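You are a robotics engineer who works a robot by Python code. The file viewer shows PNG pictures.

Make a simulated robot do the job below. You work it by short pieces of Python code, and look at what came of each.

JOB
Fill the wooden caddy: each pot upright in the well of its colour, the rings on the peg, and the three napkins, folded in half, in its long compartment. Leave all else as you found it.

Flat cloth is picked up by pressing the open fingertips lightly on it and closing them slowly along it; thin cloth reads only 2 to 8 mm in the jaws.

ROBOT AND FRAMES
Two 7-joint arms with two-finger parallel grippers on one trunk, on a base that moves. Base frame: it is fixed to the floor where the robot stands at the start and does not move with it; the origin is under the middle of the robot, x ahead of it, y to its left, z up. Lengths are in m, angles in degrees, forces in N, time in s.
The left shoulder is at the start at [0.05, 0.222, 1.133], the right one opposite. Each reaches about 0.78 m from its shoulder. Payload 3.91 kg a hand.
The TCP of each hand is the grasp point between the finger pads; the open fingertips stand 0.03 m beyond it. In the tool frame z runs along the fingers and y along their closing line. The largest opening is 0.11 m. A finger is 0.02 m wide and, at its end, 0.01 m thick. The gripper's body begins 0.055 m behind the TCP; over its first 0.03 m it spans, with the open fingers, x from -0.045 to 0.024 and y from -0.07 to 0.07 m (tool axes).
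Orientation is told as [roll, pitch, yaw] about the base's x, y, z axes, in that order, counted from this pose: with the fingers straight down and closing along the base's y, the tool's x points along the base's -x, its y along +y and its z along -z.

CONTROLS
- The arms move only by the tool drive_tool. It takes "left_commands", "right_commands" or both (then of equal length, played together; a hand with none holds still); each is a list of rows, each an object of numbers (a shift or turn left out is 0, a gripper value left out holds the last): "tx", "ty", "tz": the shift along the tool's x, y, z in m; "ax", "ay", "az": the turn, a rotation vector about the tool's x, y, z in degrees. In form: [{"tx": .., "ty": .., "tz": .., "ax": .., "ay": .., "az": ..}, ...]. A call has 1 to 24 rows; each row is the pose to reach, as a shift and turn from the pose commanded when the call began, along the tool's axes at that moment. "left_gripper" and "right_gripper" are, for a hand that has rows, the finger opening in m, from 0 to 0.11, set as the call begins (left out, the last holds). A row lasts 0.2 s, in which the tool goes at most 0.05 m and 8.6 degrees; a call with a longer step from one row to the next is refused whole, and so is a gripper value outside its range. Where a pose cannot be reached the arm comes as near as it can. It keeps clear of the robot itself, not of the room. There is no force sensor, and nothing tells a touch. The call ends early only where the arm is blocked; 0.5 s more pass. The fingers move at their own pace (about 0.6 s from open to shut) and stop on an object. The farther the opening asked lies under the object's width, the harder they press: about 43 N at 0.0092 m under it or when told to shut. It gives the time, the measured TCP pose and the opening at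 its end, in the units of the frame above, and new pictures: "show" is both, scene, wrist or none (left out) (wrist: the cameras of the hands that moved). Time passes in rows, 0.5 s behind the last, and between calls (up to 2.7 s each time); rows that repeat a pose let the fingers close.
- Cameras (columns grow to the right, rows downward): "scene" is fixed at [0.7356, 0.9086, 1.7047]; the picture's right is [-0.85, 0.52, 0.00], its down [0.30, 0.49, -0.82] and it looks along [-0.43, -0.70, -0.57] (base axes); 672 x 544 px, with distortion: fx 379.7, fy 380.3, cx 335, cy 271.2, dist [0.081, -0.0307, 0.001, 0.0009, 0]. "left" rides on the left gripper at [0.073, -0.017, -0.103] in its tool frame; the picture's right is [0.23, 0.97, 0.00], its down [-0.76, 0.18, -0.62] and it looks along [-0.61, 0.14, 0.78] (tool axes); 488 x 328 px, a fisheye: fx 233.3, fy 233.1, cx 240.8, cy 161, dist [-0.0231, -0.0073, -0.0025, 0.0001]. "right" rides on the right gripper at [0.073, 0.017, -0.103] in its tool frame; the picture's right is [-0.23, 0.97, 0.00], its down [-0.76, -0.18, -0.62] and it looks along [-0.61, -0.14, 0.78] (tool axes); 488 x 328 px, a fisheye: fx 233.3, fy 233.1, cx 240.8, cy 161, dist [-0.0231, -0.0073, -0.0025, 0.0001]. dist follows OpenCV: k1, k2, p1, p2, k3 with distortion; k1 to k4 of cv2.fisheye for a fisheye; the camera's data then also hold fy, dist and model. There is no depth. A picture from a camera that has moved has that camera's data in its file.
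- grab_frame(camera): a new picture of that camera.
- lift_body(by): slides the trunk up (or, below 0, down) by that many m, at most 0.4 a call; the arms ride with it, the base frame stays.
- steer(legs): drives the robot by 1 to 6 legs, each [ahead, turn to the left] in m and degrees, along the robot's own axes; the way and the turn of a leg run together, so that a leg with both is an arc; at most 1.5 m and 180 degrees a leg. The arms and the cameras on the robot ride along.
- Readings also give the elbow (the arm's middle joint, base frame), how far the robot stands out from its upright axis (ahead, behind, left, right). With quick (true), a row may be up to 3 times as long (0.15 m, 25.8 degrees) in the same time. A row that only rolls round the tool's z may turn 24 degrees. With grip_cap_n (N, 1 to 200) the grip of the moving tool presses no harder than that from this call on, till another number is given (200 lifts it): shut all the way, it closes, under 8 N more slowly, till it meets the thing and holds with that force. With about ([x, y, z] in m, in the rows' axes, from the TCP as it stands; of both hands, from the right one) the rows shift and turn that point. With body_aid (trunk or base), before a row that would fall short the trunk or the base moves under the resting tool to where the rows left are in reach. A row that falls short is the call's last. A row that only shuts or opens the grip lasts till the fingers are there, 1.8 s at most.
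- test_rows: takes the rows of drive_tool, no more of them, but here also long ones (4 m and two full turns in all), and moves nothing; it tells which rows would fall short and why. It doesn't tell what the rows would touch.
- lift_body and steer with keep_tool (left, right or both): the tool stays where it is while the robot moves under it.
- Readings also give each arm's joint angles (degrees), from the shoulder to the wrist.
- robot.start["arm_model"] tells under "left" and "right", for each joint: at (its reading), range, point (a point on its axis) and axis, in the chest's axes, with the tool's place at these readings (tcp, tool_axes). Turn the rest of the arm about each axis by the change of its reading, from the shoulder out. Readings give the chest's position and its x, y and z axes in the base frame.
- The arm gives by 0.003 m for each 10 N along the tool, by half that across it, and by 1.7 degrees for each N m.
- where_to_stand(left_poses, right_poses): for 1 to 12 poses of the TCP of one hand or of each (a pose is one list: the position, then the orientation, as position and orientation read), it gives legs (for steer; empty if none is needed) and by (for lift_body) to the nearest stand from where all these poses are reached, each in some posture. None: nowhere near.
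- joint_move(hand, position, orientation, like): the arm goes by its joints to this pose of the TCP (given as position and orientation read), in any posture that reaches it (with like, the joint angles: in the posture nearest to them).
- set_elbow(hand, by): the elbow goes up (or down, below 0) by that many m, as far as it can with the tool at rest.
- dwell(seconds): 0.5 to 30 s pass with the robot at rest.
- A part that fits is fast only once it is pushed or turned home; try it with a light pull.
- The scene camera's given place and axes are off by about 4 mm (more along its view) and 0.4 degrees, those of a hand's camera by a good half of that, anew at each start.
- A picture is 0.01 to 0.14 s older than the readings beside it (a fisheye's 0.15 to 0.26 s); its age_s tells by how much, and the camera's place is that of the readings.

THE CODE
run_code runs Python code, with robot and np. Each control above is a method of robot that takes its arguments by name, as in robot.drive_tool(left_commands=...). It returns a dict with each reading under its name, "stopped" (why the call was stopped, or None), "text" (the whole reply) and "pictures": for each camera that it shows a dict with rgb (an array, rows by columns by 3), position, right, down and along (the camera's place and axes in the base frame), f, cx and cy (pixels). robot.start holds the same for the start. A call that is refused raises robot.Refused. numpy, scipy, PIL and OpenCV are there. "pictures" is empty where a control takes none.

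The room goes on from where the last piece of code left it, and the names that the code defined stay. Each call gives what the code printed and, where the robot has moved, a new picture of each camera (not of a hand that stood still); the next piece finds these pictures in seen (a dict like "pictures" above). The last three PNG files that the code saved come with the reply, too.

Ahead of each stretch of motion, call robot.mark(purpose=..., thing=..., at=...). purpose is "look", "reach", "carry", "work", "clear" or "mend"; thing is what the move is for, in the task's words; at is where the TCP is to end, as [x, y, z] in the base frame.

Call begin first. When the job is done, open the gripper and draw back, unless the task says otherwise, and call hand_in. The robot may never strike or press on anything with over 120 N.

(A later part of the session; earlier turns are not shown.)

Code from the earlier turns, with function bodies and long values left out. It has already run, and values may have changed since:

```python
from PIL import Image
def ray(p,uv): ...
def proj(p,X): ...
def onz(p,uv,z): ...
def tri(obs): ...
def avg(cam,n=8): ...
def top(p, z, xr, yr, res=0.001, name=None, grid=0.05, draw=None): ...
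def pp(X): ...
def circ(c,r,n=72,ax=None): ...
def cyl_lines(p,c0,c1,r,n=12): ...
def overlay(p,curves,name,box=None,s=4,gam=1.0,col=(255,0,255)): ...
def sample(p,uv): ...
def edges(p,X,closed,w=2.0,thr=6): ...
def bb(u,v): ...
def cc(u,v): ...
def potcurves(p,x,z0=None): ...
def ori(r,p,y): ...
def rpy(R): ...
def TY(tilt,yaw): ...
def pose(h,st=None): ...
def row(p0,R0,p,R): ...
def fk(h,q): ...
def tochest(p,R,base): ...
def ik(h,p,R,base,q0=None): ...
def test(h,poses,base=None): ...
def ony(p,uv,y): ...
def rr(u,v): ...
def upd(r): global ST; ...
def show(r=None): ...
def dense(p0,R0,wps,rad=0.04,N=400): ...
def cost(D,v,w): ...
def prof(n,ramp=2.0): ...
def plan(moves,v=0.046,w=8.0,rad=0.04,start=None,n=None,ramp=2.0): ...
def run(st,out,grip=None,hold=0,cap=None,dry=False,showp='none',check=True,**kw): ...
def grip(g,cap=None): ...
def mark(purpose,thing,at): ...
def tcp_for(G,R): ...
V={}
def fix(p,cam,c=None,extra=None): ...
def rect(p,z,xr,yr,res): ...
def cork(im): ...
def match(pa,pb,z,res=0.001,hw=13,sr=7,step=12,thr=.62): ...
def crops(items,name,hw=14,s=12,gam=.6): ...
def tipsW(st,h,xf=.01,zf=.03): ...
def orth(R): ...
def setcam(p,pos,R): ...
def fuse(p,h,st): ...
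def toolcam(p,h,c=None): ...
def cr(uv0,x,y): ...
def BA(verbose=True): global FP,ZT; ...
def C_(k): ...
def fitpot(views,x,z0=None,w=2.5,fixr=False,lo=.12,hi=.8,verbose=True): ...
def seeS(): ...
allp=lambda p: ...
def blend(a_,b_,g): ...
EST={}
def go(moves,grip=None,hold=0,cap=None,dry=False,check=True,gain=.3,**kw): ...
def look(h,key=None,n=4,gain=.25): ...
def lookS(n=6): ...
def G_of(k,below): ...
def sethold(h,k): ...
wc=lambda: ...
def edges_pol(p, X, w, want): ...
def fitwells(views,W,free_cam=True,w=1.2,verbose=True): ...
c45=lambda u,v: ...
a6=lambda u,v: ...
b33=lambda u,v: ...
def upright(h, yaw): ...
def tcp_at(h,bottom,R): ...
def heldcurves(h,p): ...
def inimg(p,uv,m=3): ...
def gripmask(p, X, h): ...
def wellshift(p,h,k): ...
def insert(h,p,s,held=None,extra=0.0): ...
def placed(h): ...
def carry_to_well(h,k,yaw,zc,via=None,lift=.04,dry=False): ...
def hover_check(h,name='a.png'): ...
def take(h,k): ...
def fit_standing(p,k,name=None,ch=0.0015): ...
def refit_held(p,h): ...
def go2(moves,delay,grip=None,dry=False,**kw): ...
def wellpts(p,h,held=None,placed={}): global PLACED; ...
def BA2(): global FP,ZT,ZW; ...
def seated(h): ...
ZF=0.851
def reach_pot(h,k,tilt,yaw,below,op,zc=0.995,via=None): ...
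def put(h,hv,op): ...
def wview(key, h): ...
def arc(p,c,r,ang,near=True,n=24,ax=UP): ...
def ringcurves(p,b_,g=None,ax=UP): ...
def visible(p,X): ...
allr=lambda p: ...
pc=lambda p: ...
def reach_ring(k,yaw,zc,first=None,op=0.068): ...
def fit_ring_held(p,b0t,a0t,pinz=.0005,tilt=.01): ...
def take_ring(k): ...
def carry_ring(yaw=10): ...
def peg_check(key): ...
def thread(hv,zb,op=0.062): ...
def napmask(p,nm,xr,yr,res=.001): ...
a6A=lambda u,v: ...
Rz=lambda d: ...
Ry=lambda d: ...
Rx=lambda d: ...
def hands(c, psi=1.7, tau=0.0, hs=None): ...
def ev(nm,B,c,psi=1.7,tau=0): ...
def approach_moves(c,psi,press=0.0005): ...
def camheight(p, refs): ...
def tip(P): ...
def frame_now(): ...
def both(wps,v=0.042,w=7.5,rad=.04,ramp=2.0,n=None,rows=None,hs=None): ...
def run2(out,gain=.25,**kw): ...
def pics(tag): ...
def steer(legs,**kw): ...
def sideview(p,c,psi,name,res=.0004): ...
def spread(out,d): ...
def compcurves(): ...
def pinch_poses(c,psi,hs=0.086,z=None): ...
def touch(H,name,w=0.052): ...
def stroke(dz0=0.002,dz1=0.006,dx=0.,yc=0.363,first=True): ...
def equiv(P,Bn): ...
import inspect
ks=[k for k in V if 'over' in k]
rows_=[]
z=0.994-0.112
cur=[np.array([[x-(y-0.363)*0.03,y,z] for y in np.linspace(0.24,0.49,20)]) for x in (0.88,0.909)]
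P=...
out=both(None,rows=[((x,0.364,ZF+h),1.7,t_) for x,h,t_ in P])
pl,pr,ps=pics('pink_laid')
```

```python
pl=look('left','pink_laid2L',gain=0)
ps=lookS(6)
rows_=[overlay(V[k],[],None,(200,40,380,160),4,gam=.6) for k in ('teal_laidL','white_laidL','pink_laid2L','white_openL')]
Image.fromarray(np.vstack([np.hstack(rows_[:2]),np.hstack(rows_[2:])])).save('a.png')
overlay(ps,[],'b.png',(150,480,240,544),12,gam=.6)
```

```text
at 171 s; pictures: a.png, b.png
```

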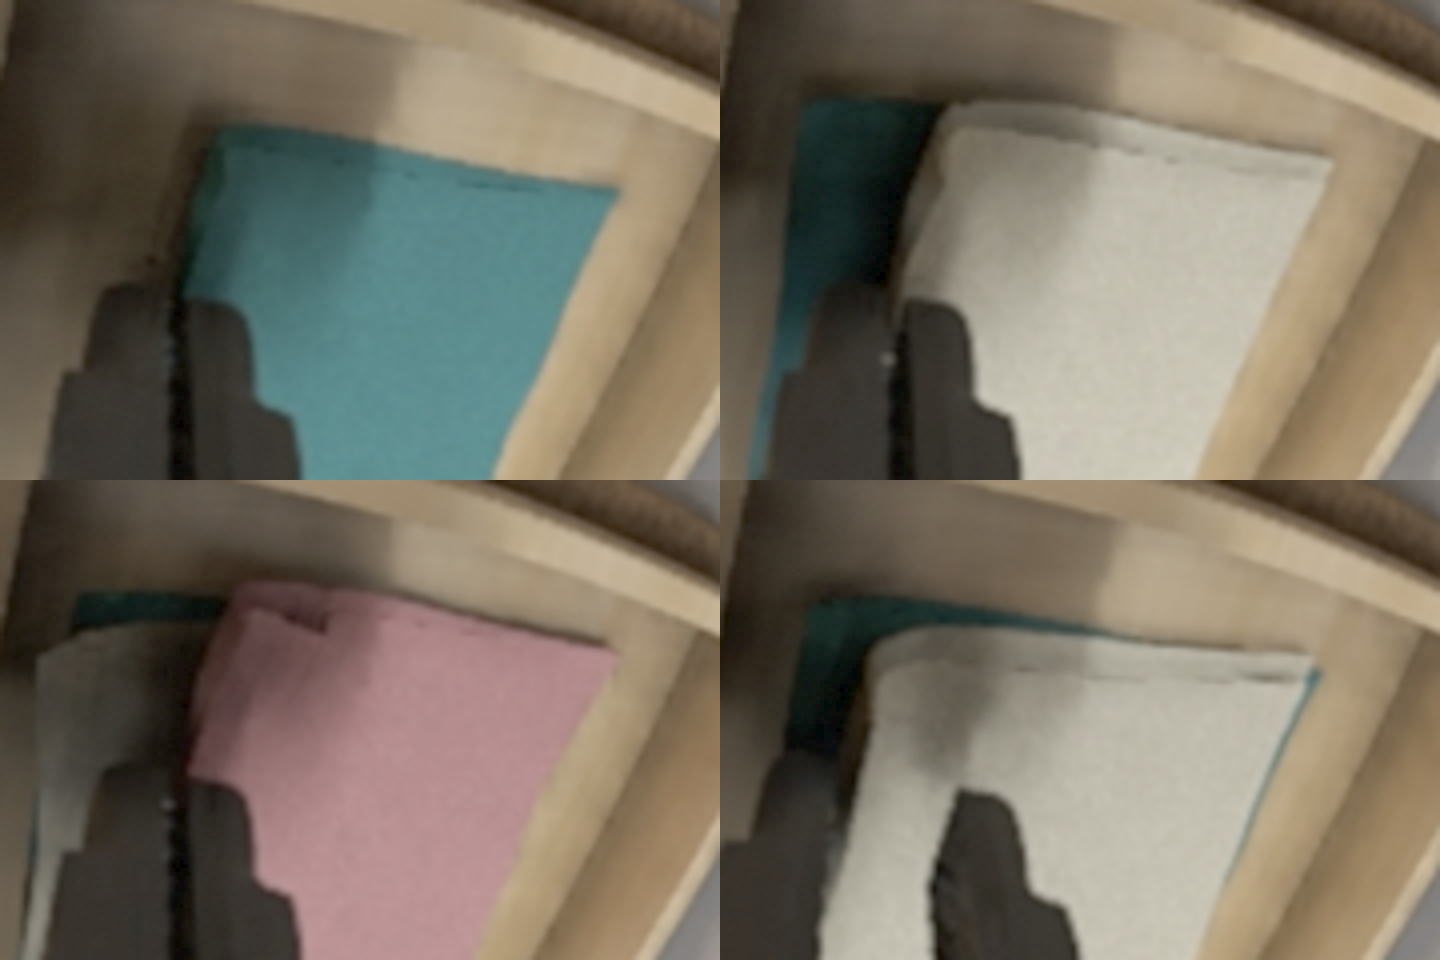

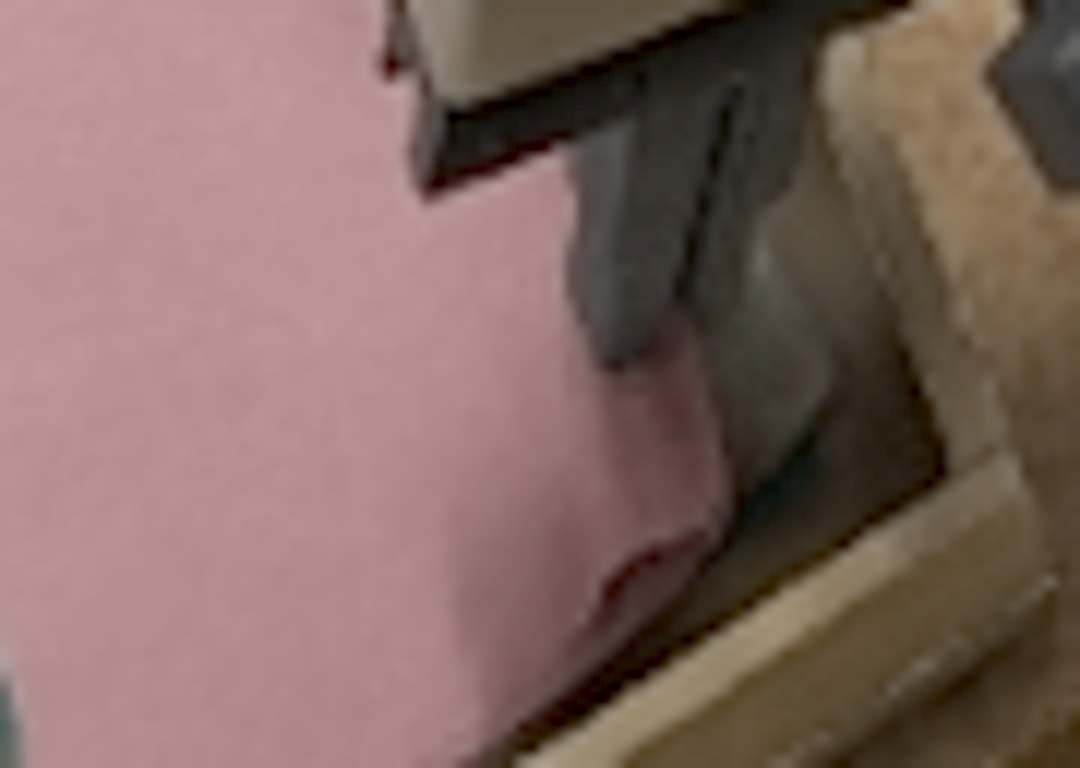

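```python
mark('clear','pink napkin',EST['right'][0])
grip({'left':0.018,'right':0.018})
pl,pr,ps=pics('pink_open')
```

```text
{'left': 0.018, 'right': 0.0178} None
at 171 s; pictures: scene, right, left, a.png, b.png
```

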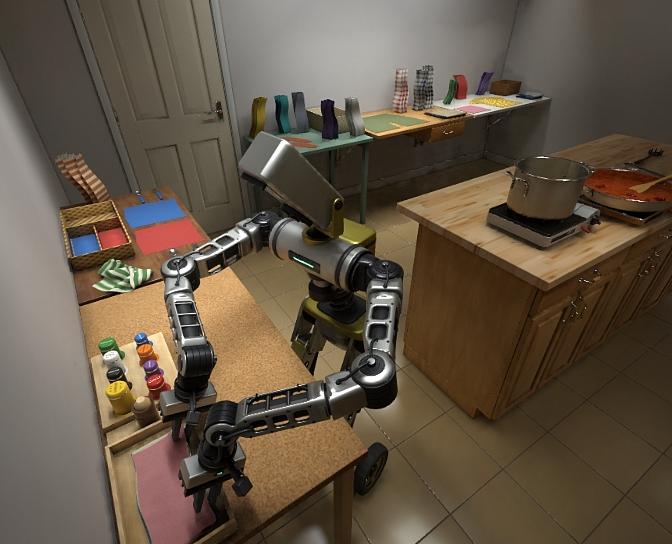

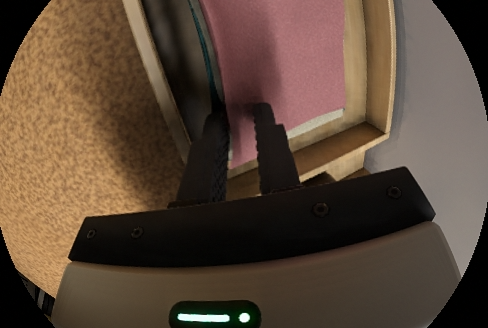

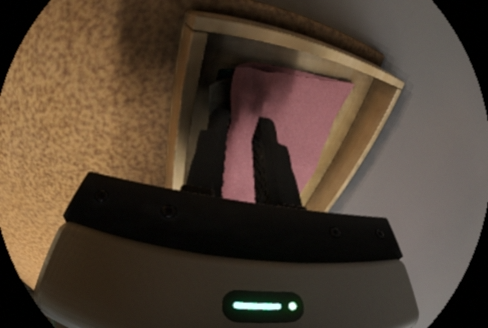

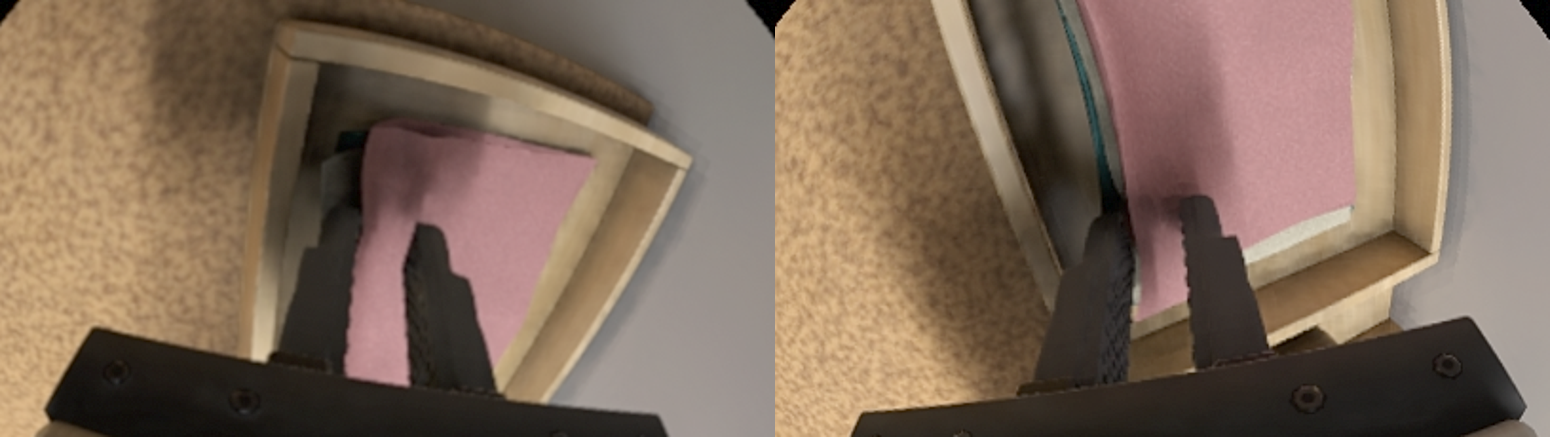

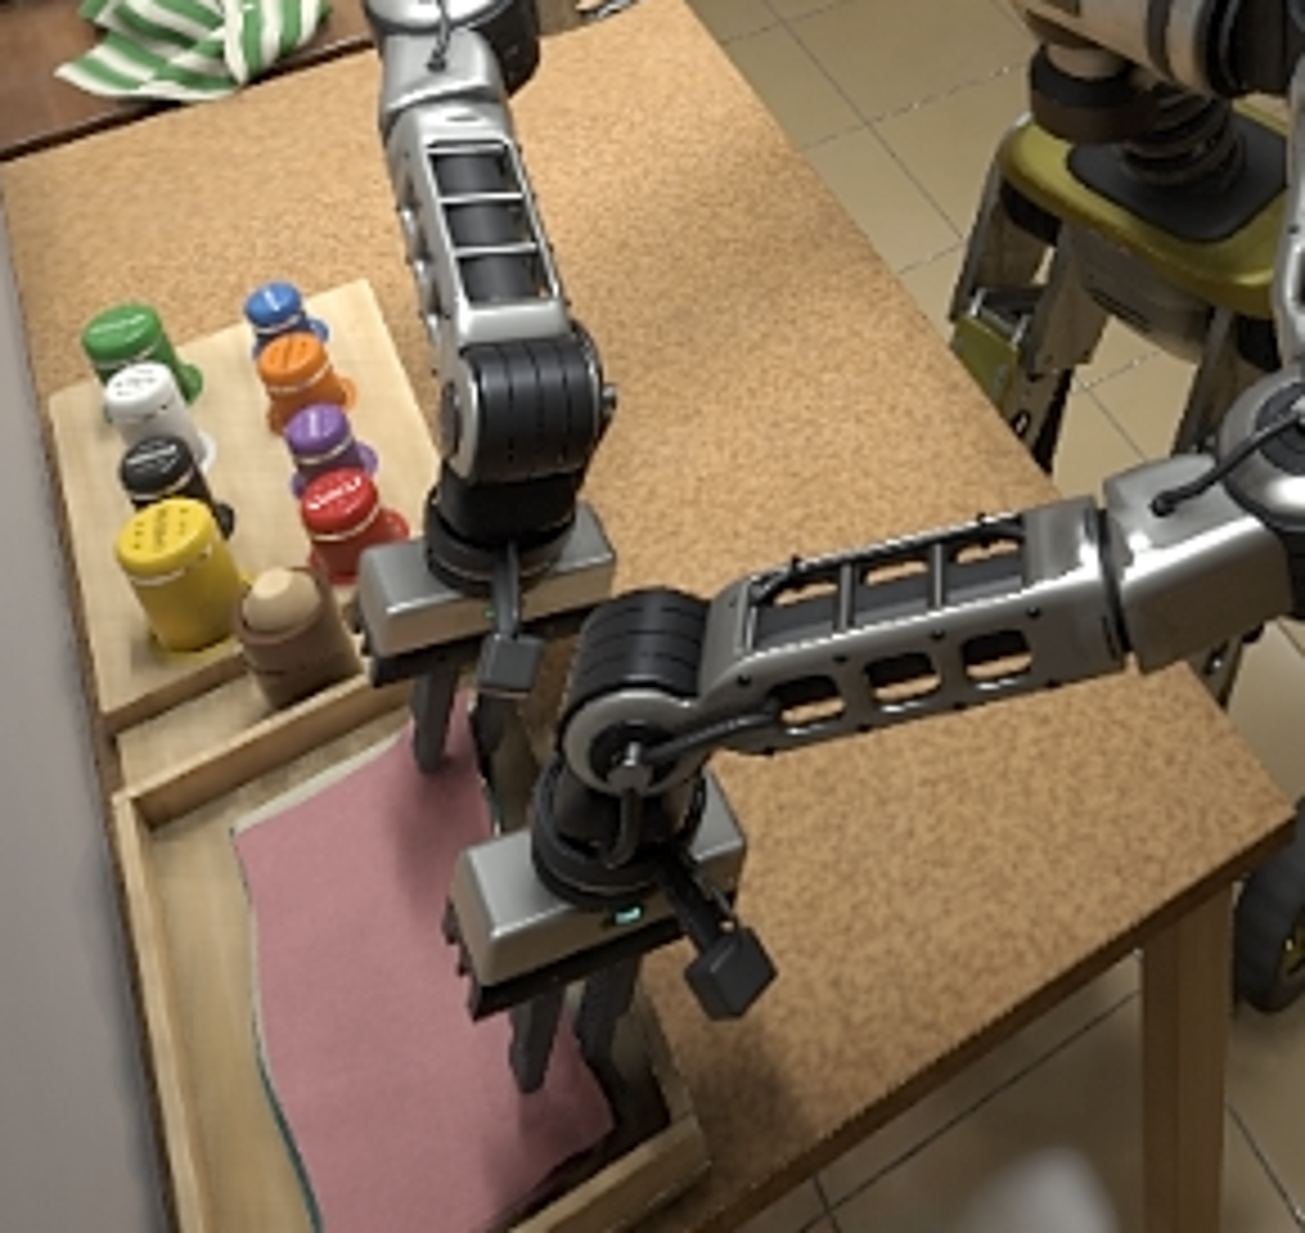

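```python
c,psi,tau,hs=frame_now()
out=both([(c+[-.012,0,.04],psi,20),(c+[-.04,0,.085],psi,18)],rad=.025,v=.035,ramp=1.5)
out_end=np.array([0.60,0.34,1.02])
mark('clear','pink napkin',[0.595,0.253,1.05])
run2(out)
pl=look('left','pink_outL',gain=0); pr=look('right','pink_outR',gain=0)
out=both([(out_end,psi,10)],v=.042,ramp=1.5)
run2(out,grip={'left':0.07,'right':0.07})
show()
pl2,pr2,ps=pics('final')
overlay(ps,[],'b.png',(80,320,250,544),5.5,gam=.8)
Image.fromarray(np.vstack([np.hstack([overlay(p,[],None,(60,0,448,200),1.9,gam=.7) for p in pp]) for pp in((pl,pr),(pl2,pr2))])).save('a.png')
```

```text
left 4 rows; err mm [-1.8 -1.8 -0.7] deg [ 0.1 -0.2 -0. ] open 0.018
right 4 rows; err mm [-1.1 -0.4  1. ] deg [0.  0.1 0.3] open 0.0178
left 5 rows; err mm [-0.5  0.3  1.2] deg [ 0.1 -0.2  0.2] open 0.07
right 5 rows; err mm [ 1.3 -2.6  1.5] deg [ 0.   0.1 -0.1] open 0.0697
left [0.5916, 0.4272, 1.0499] [10.2, 0.2, -87.5] open 0.07 q [106.0, 53.1, -90.0, 111.1, 96.7, -91.0, -47.9] elb [0.3285, 0.5932, 1.1869]
right [0.5988, 0.25, 1.0519] [9.9, 0.1, -87.8] open 0.0697 q [103.5, 7.4, -84.5, 98.0, -85.2, 98.1, 17.4] elb [0.6473, -0.0258, 1.2062]
t 174.1 base [0.2488, 0.0946, 18.7] chest [0.249, 0.0947, 1.1364] stopped None
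at 174 s; pictures: scene, right, left, b.png, a.png
```

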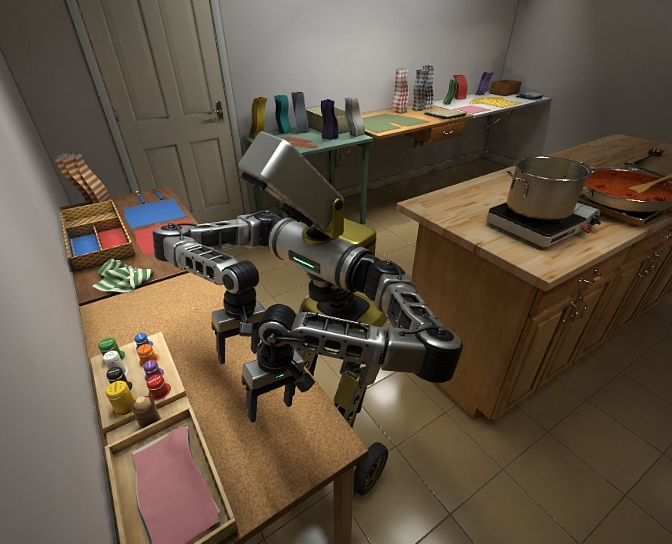

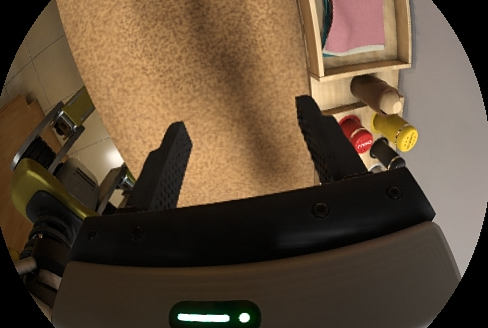

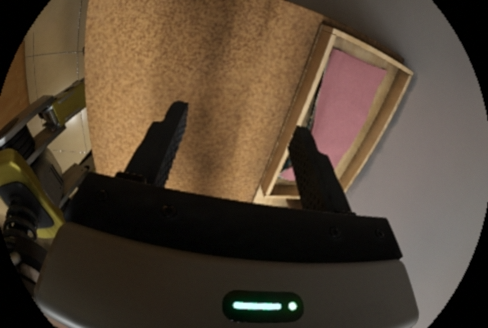

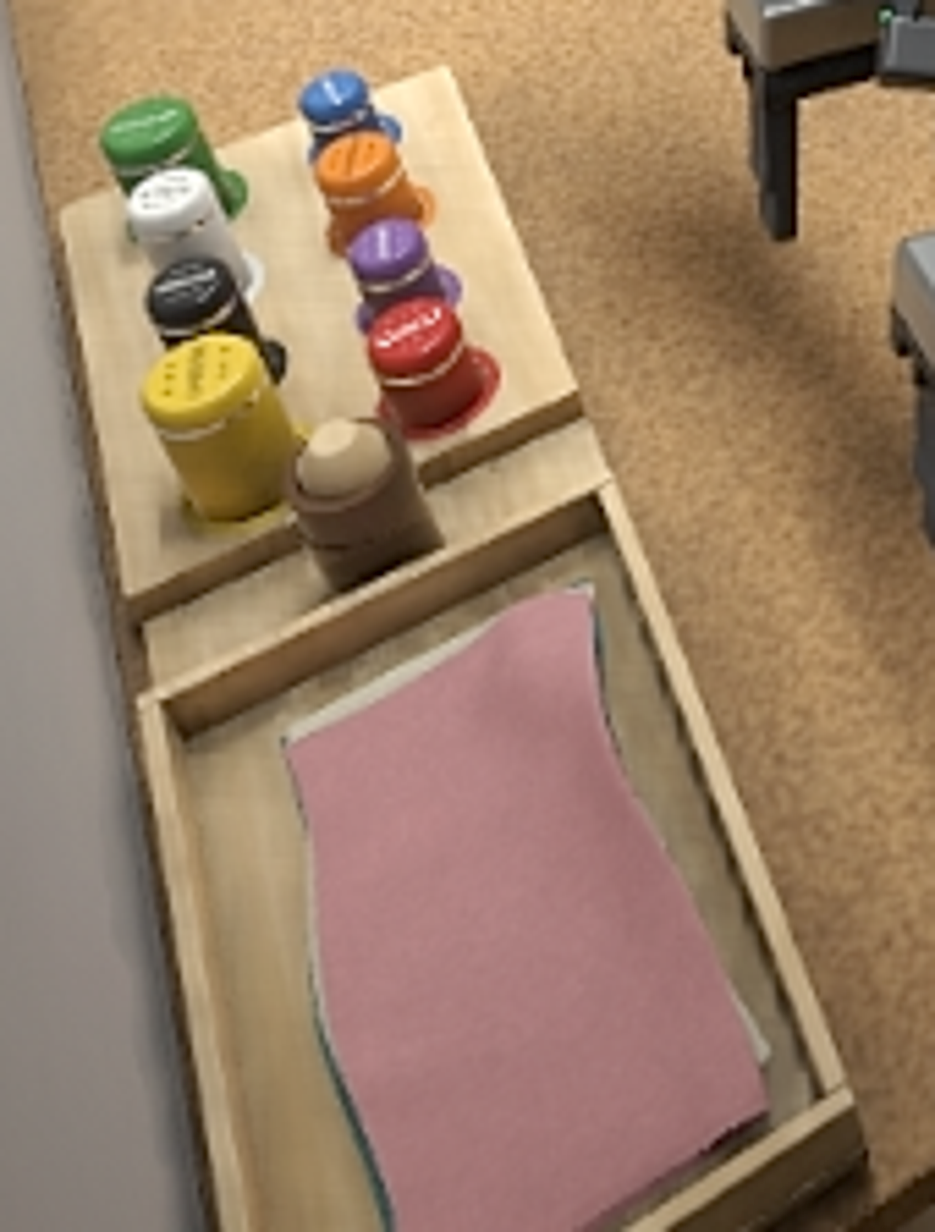

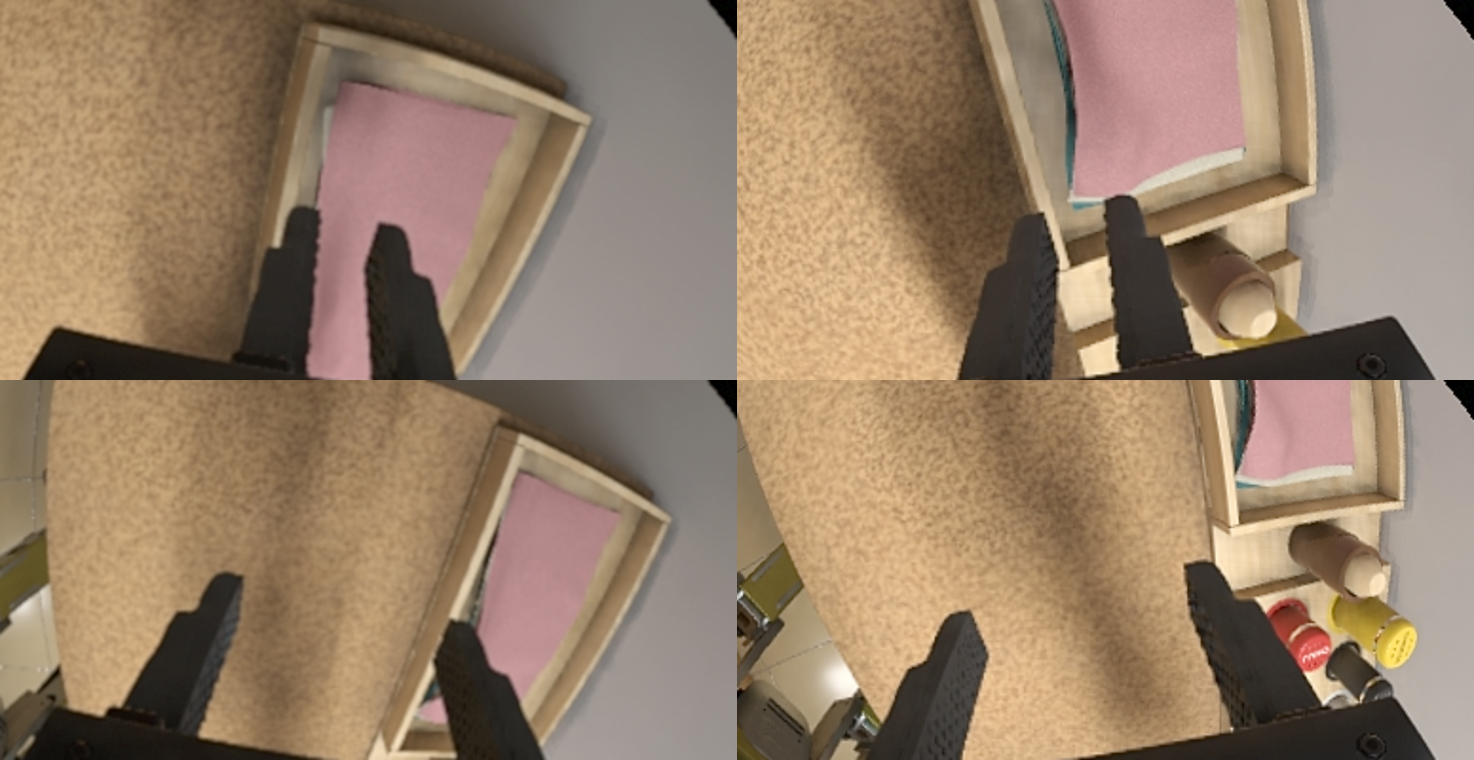

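```python
s0=robot.start['pictures']['scene']['rgb']; ps=lookS(6); s1=ps['rgb']
import cv2
a=cv2.GaussianBlur(np.asarray(s0,float),(0,0),1); b=cv2.GaussianBlur(np.asarray(s1,float),(0,0),1)
d=np.clip(np.abs(a*b.mean()/a.mean()-b).max(2)*4,0,255).astype(np.uint8)
Image.fromarray(np.vstack([np.hstack([np.asarray(s0,np.uint8),np.asarray(s1,np.uint8)]),np.hstack([np.dstack([d]*3),np.zeros_like(np.asarray(s0,np.uint8))])])).save('c.png')
pl=look('left','fin2L',gain=0); pr=look('right','fin2R',gain=0)
A=overlay(pl,[],None,(260,20,420,210),4.5,gam=.6); B=overlay(pr,[],None,(290,0,450,190),4.5,gam=.6)
Image.fromarray(np.hstack([A,B])).save('a.png')
top(ps,ZF+.012,(0.70,0.94),(0.19,0.54),0.0004,'b.png')
```

```text
at 174 s; pictures: c.png, a.png, b.png
```

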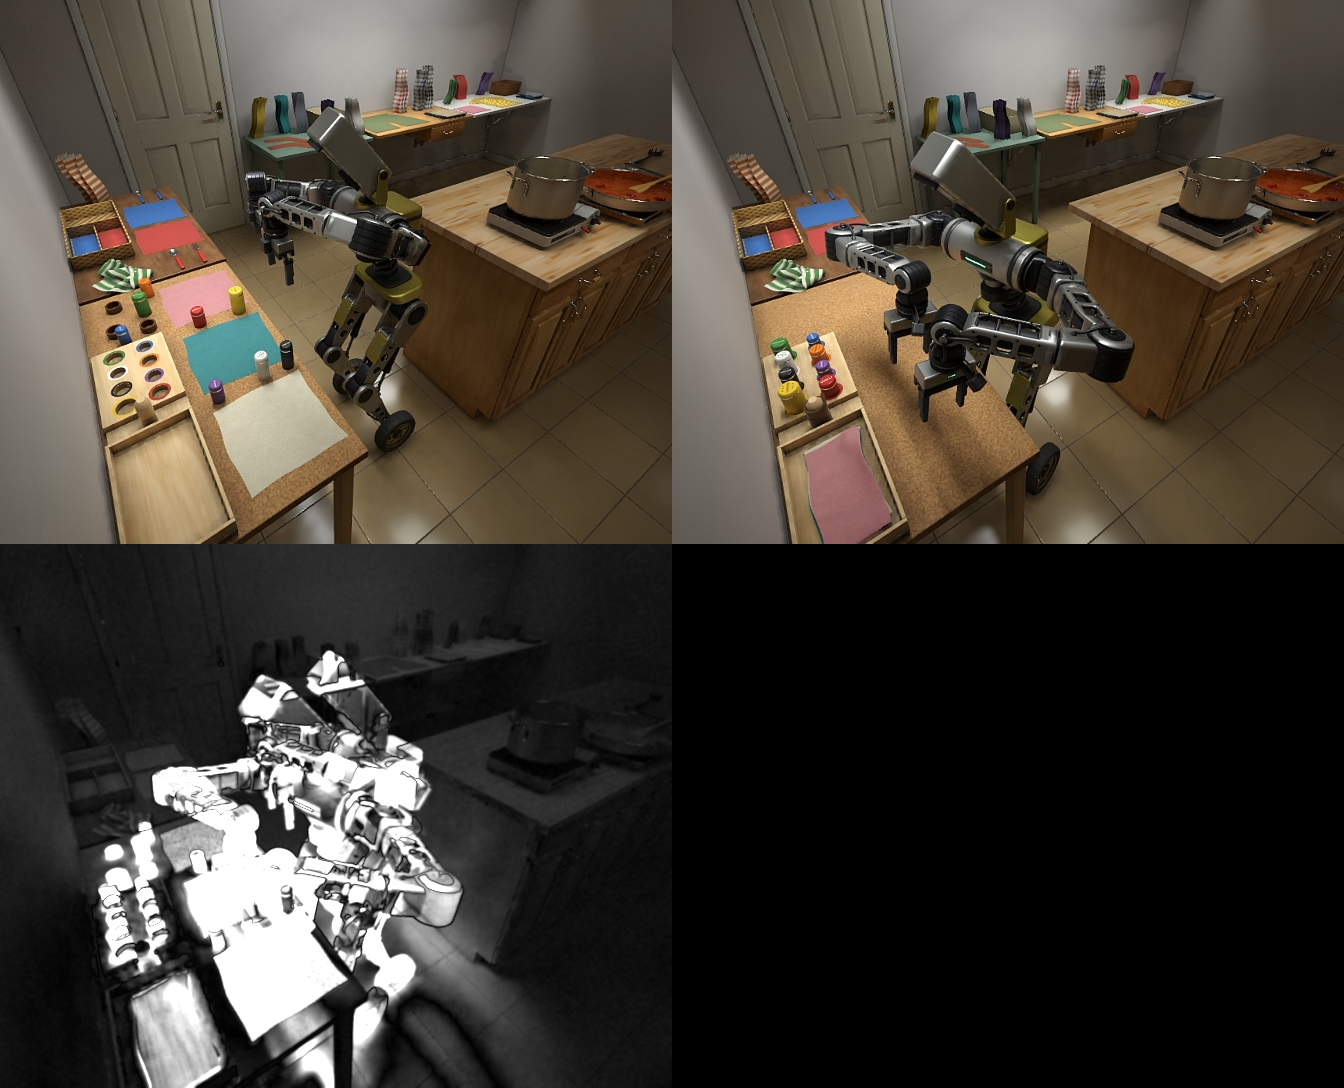

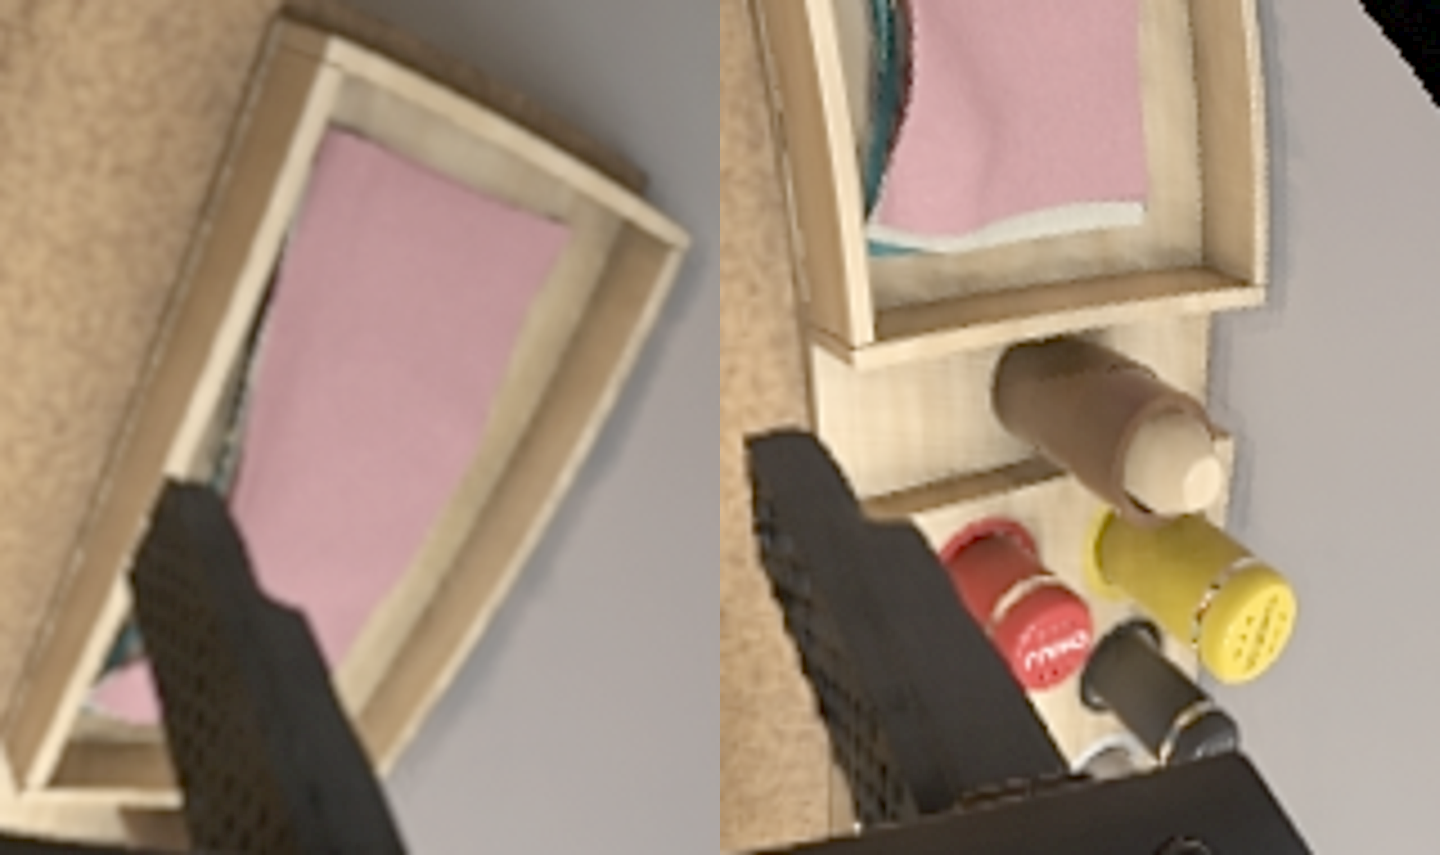

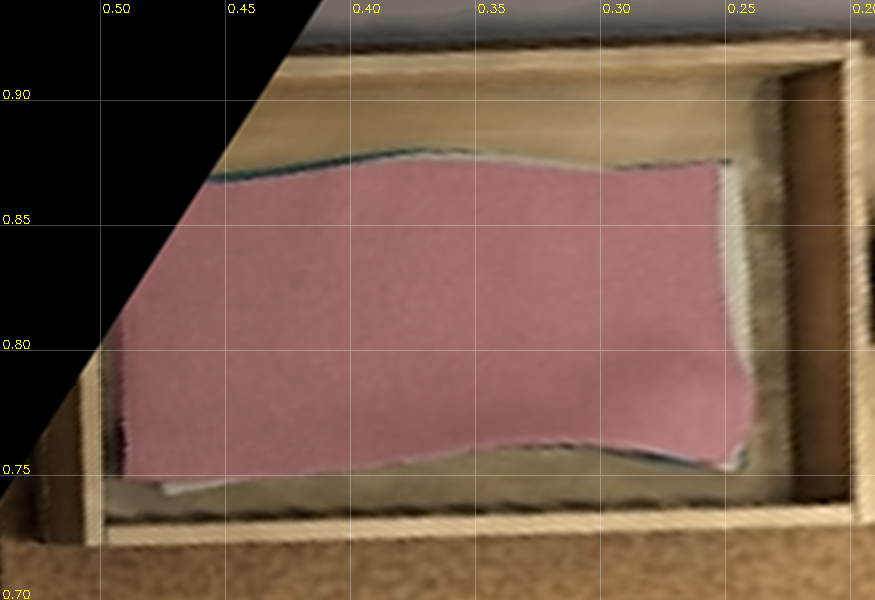

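Request:
hand_in()

```text
Handed in.
```

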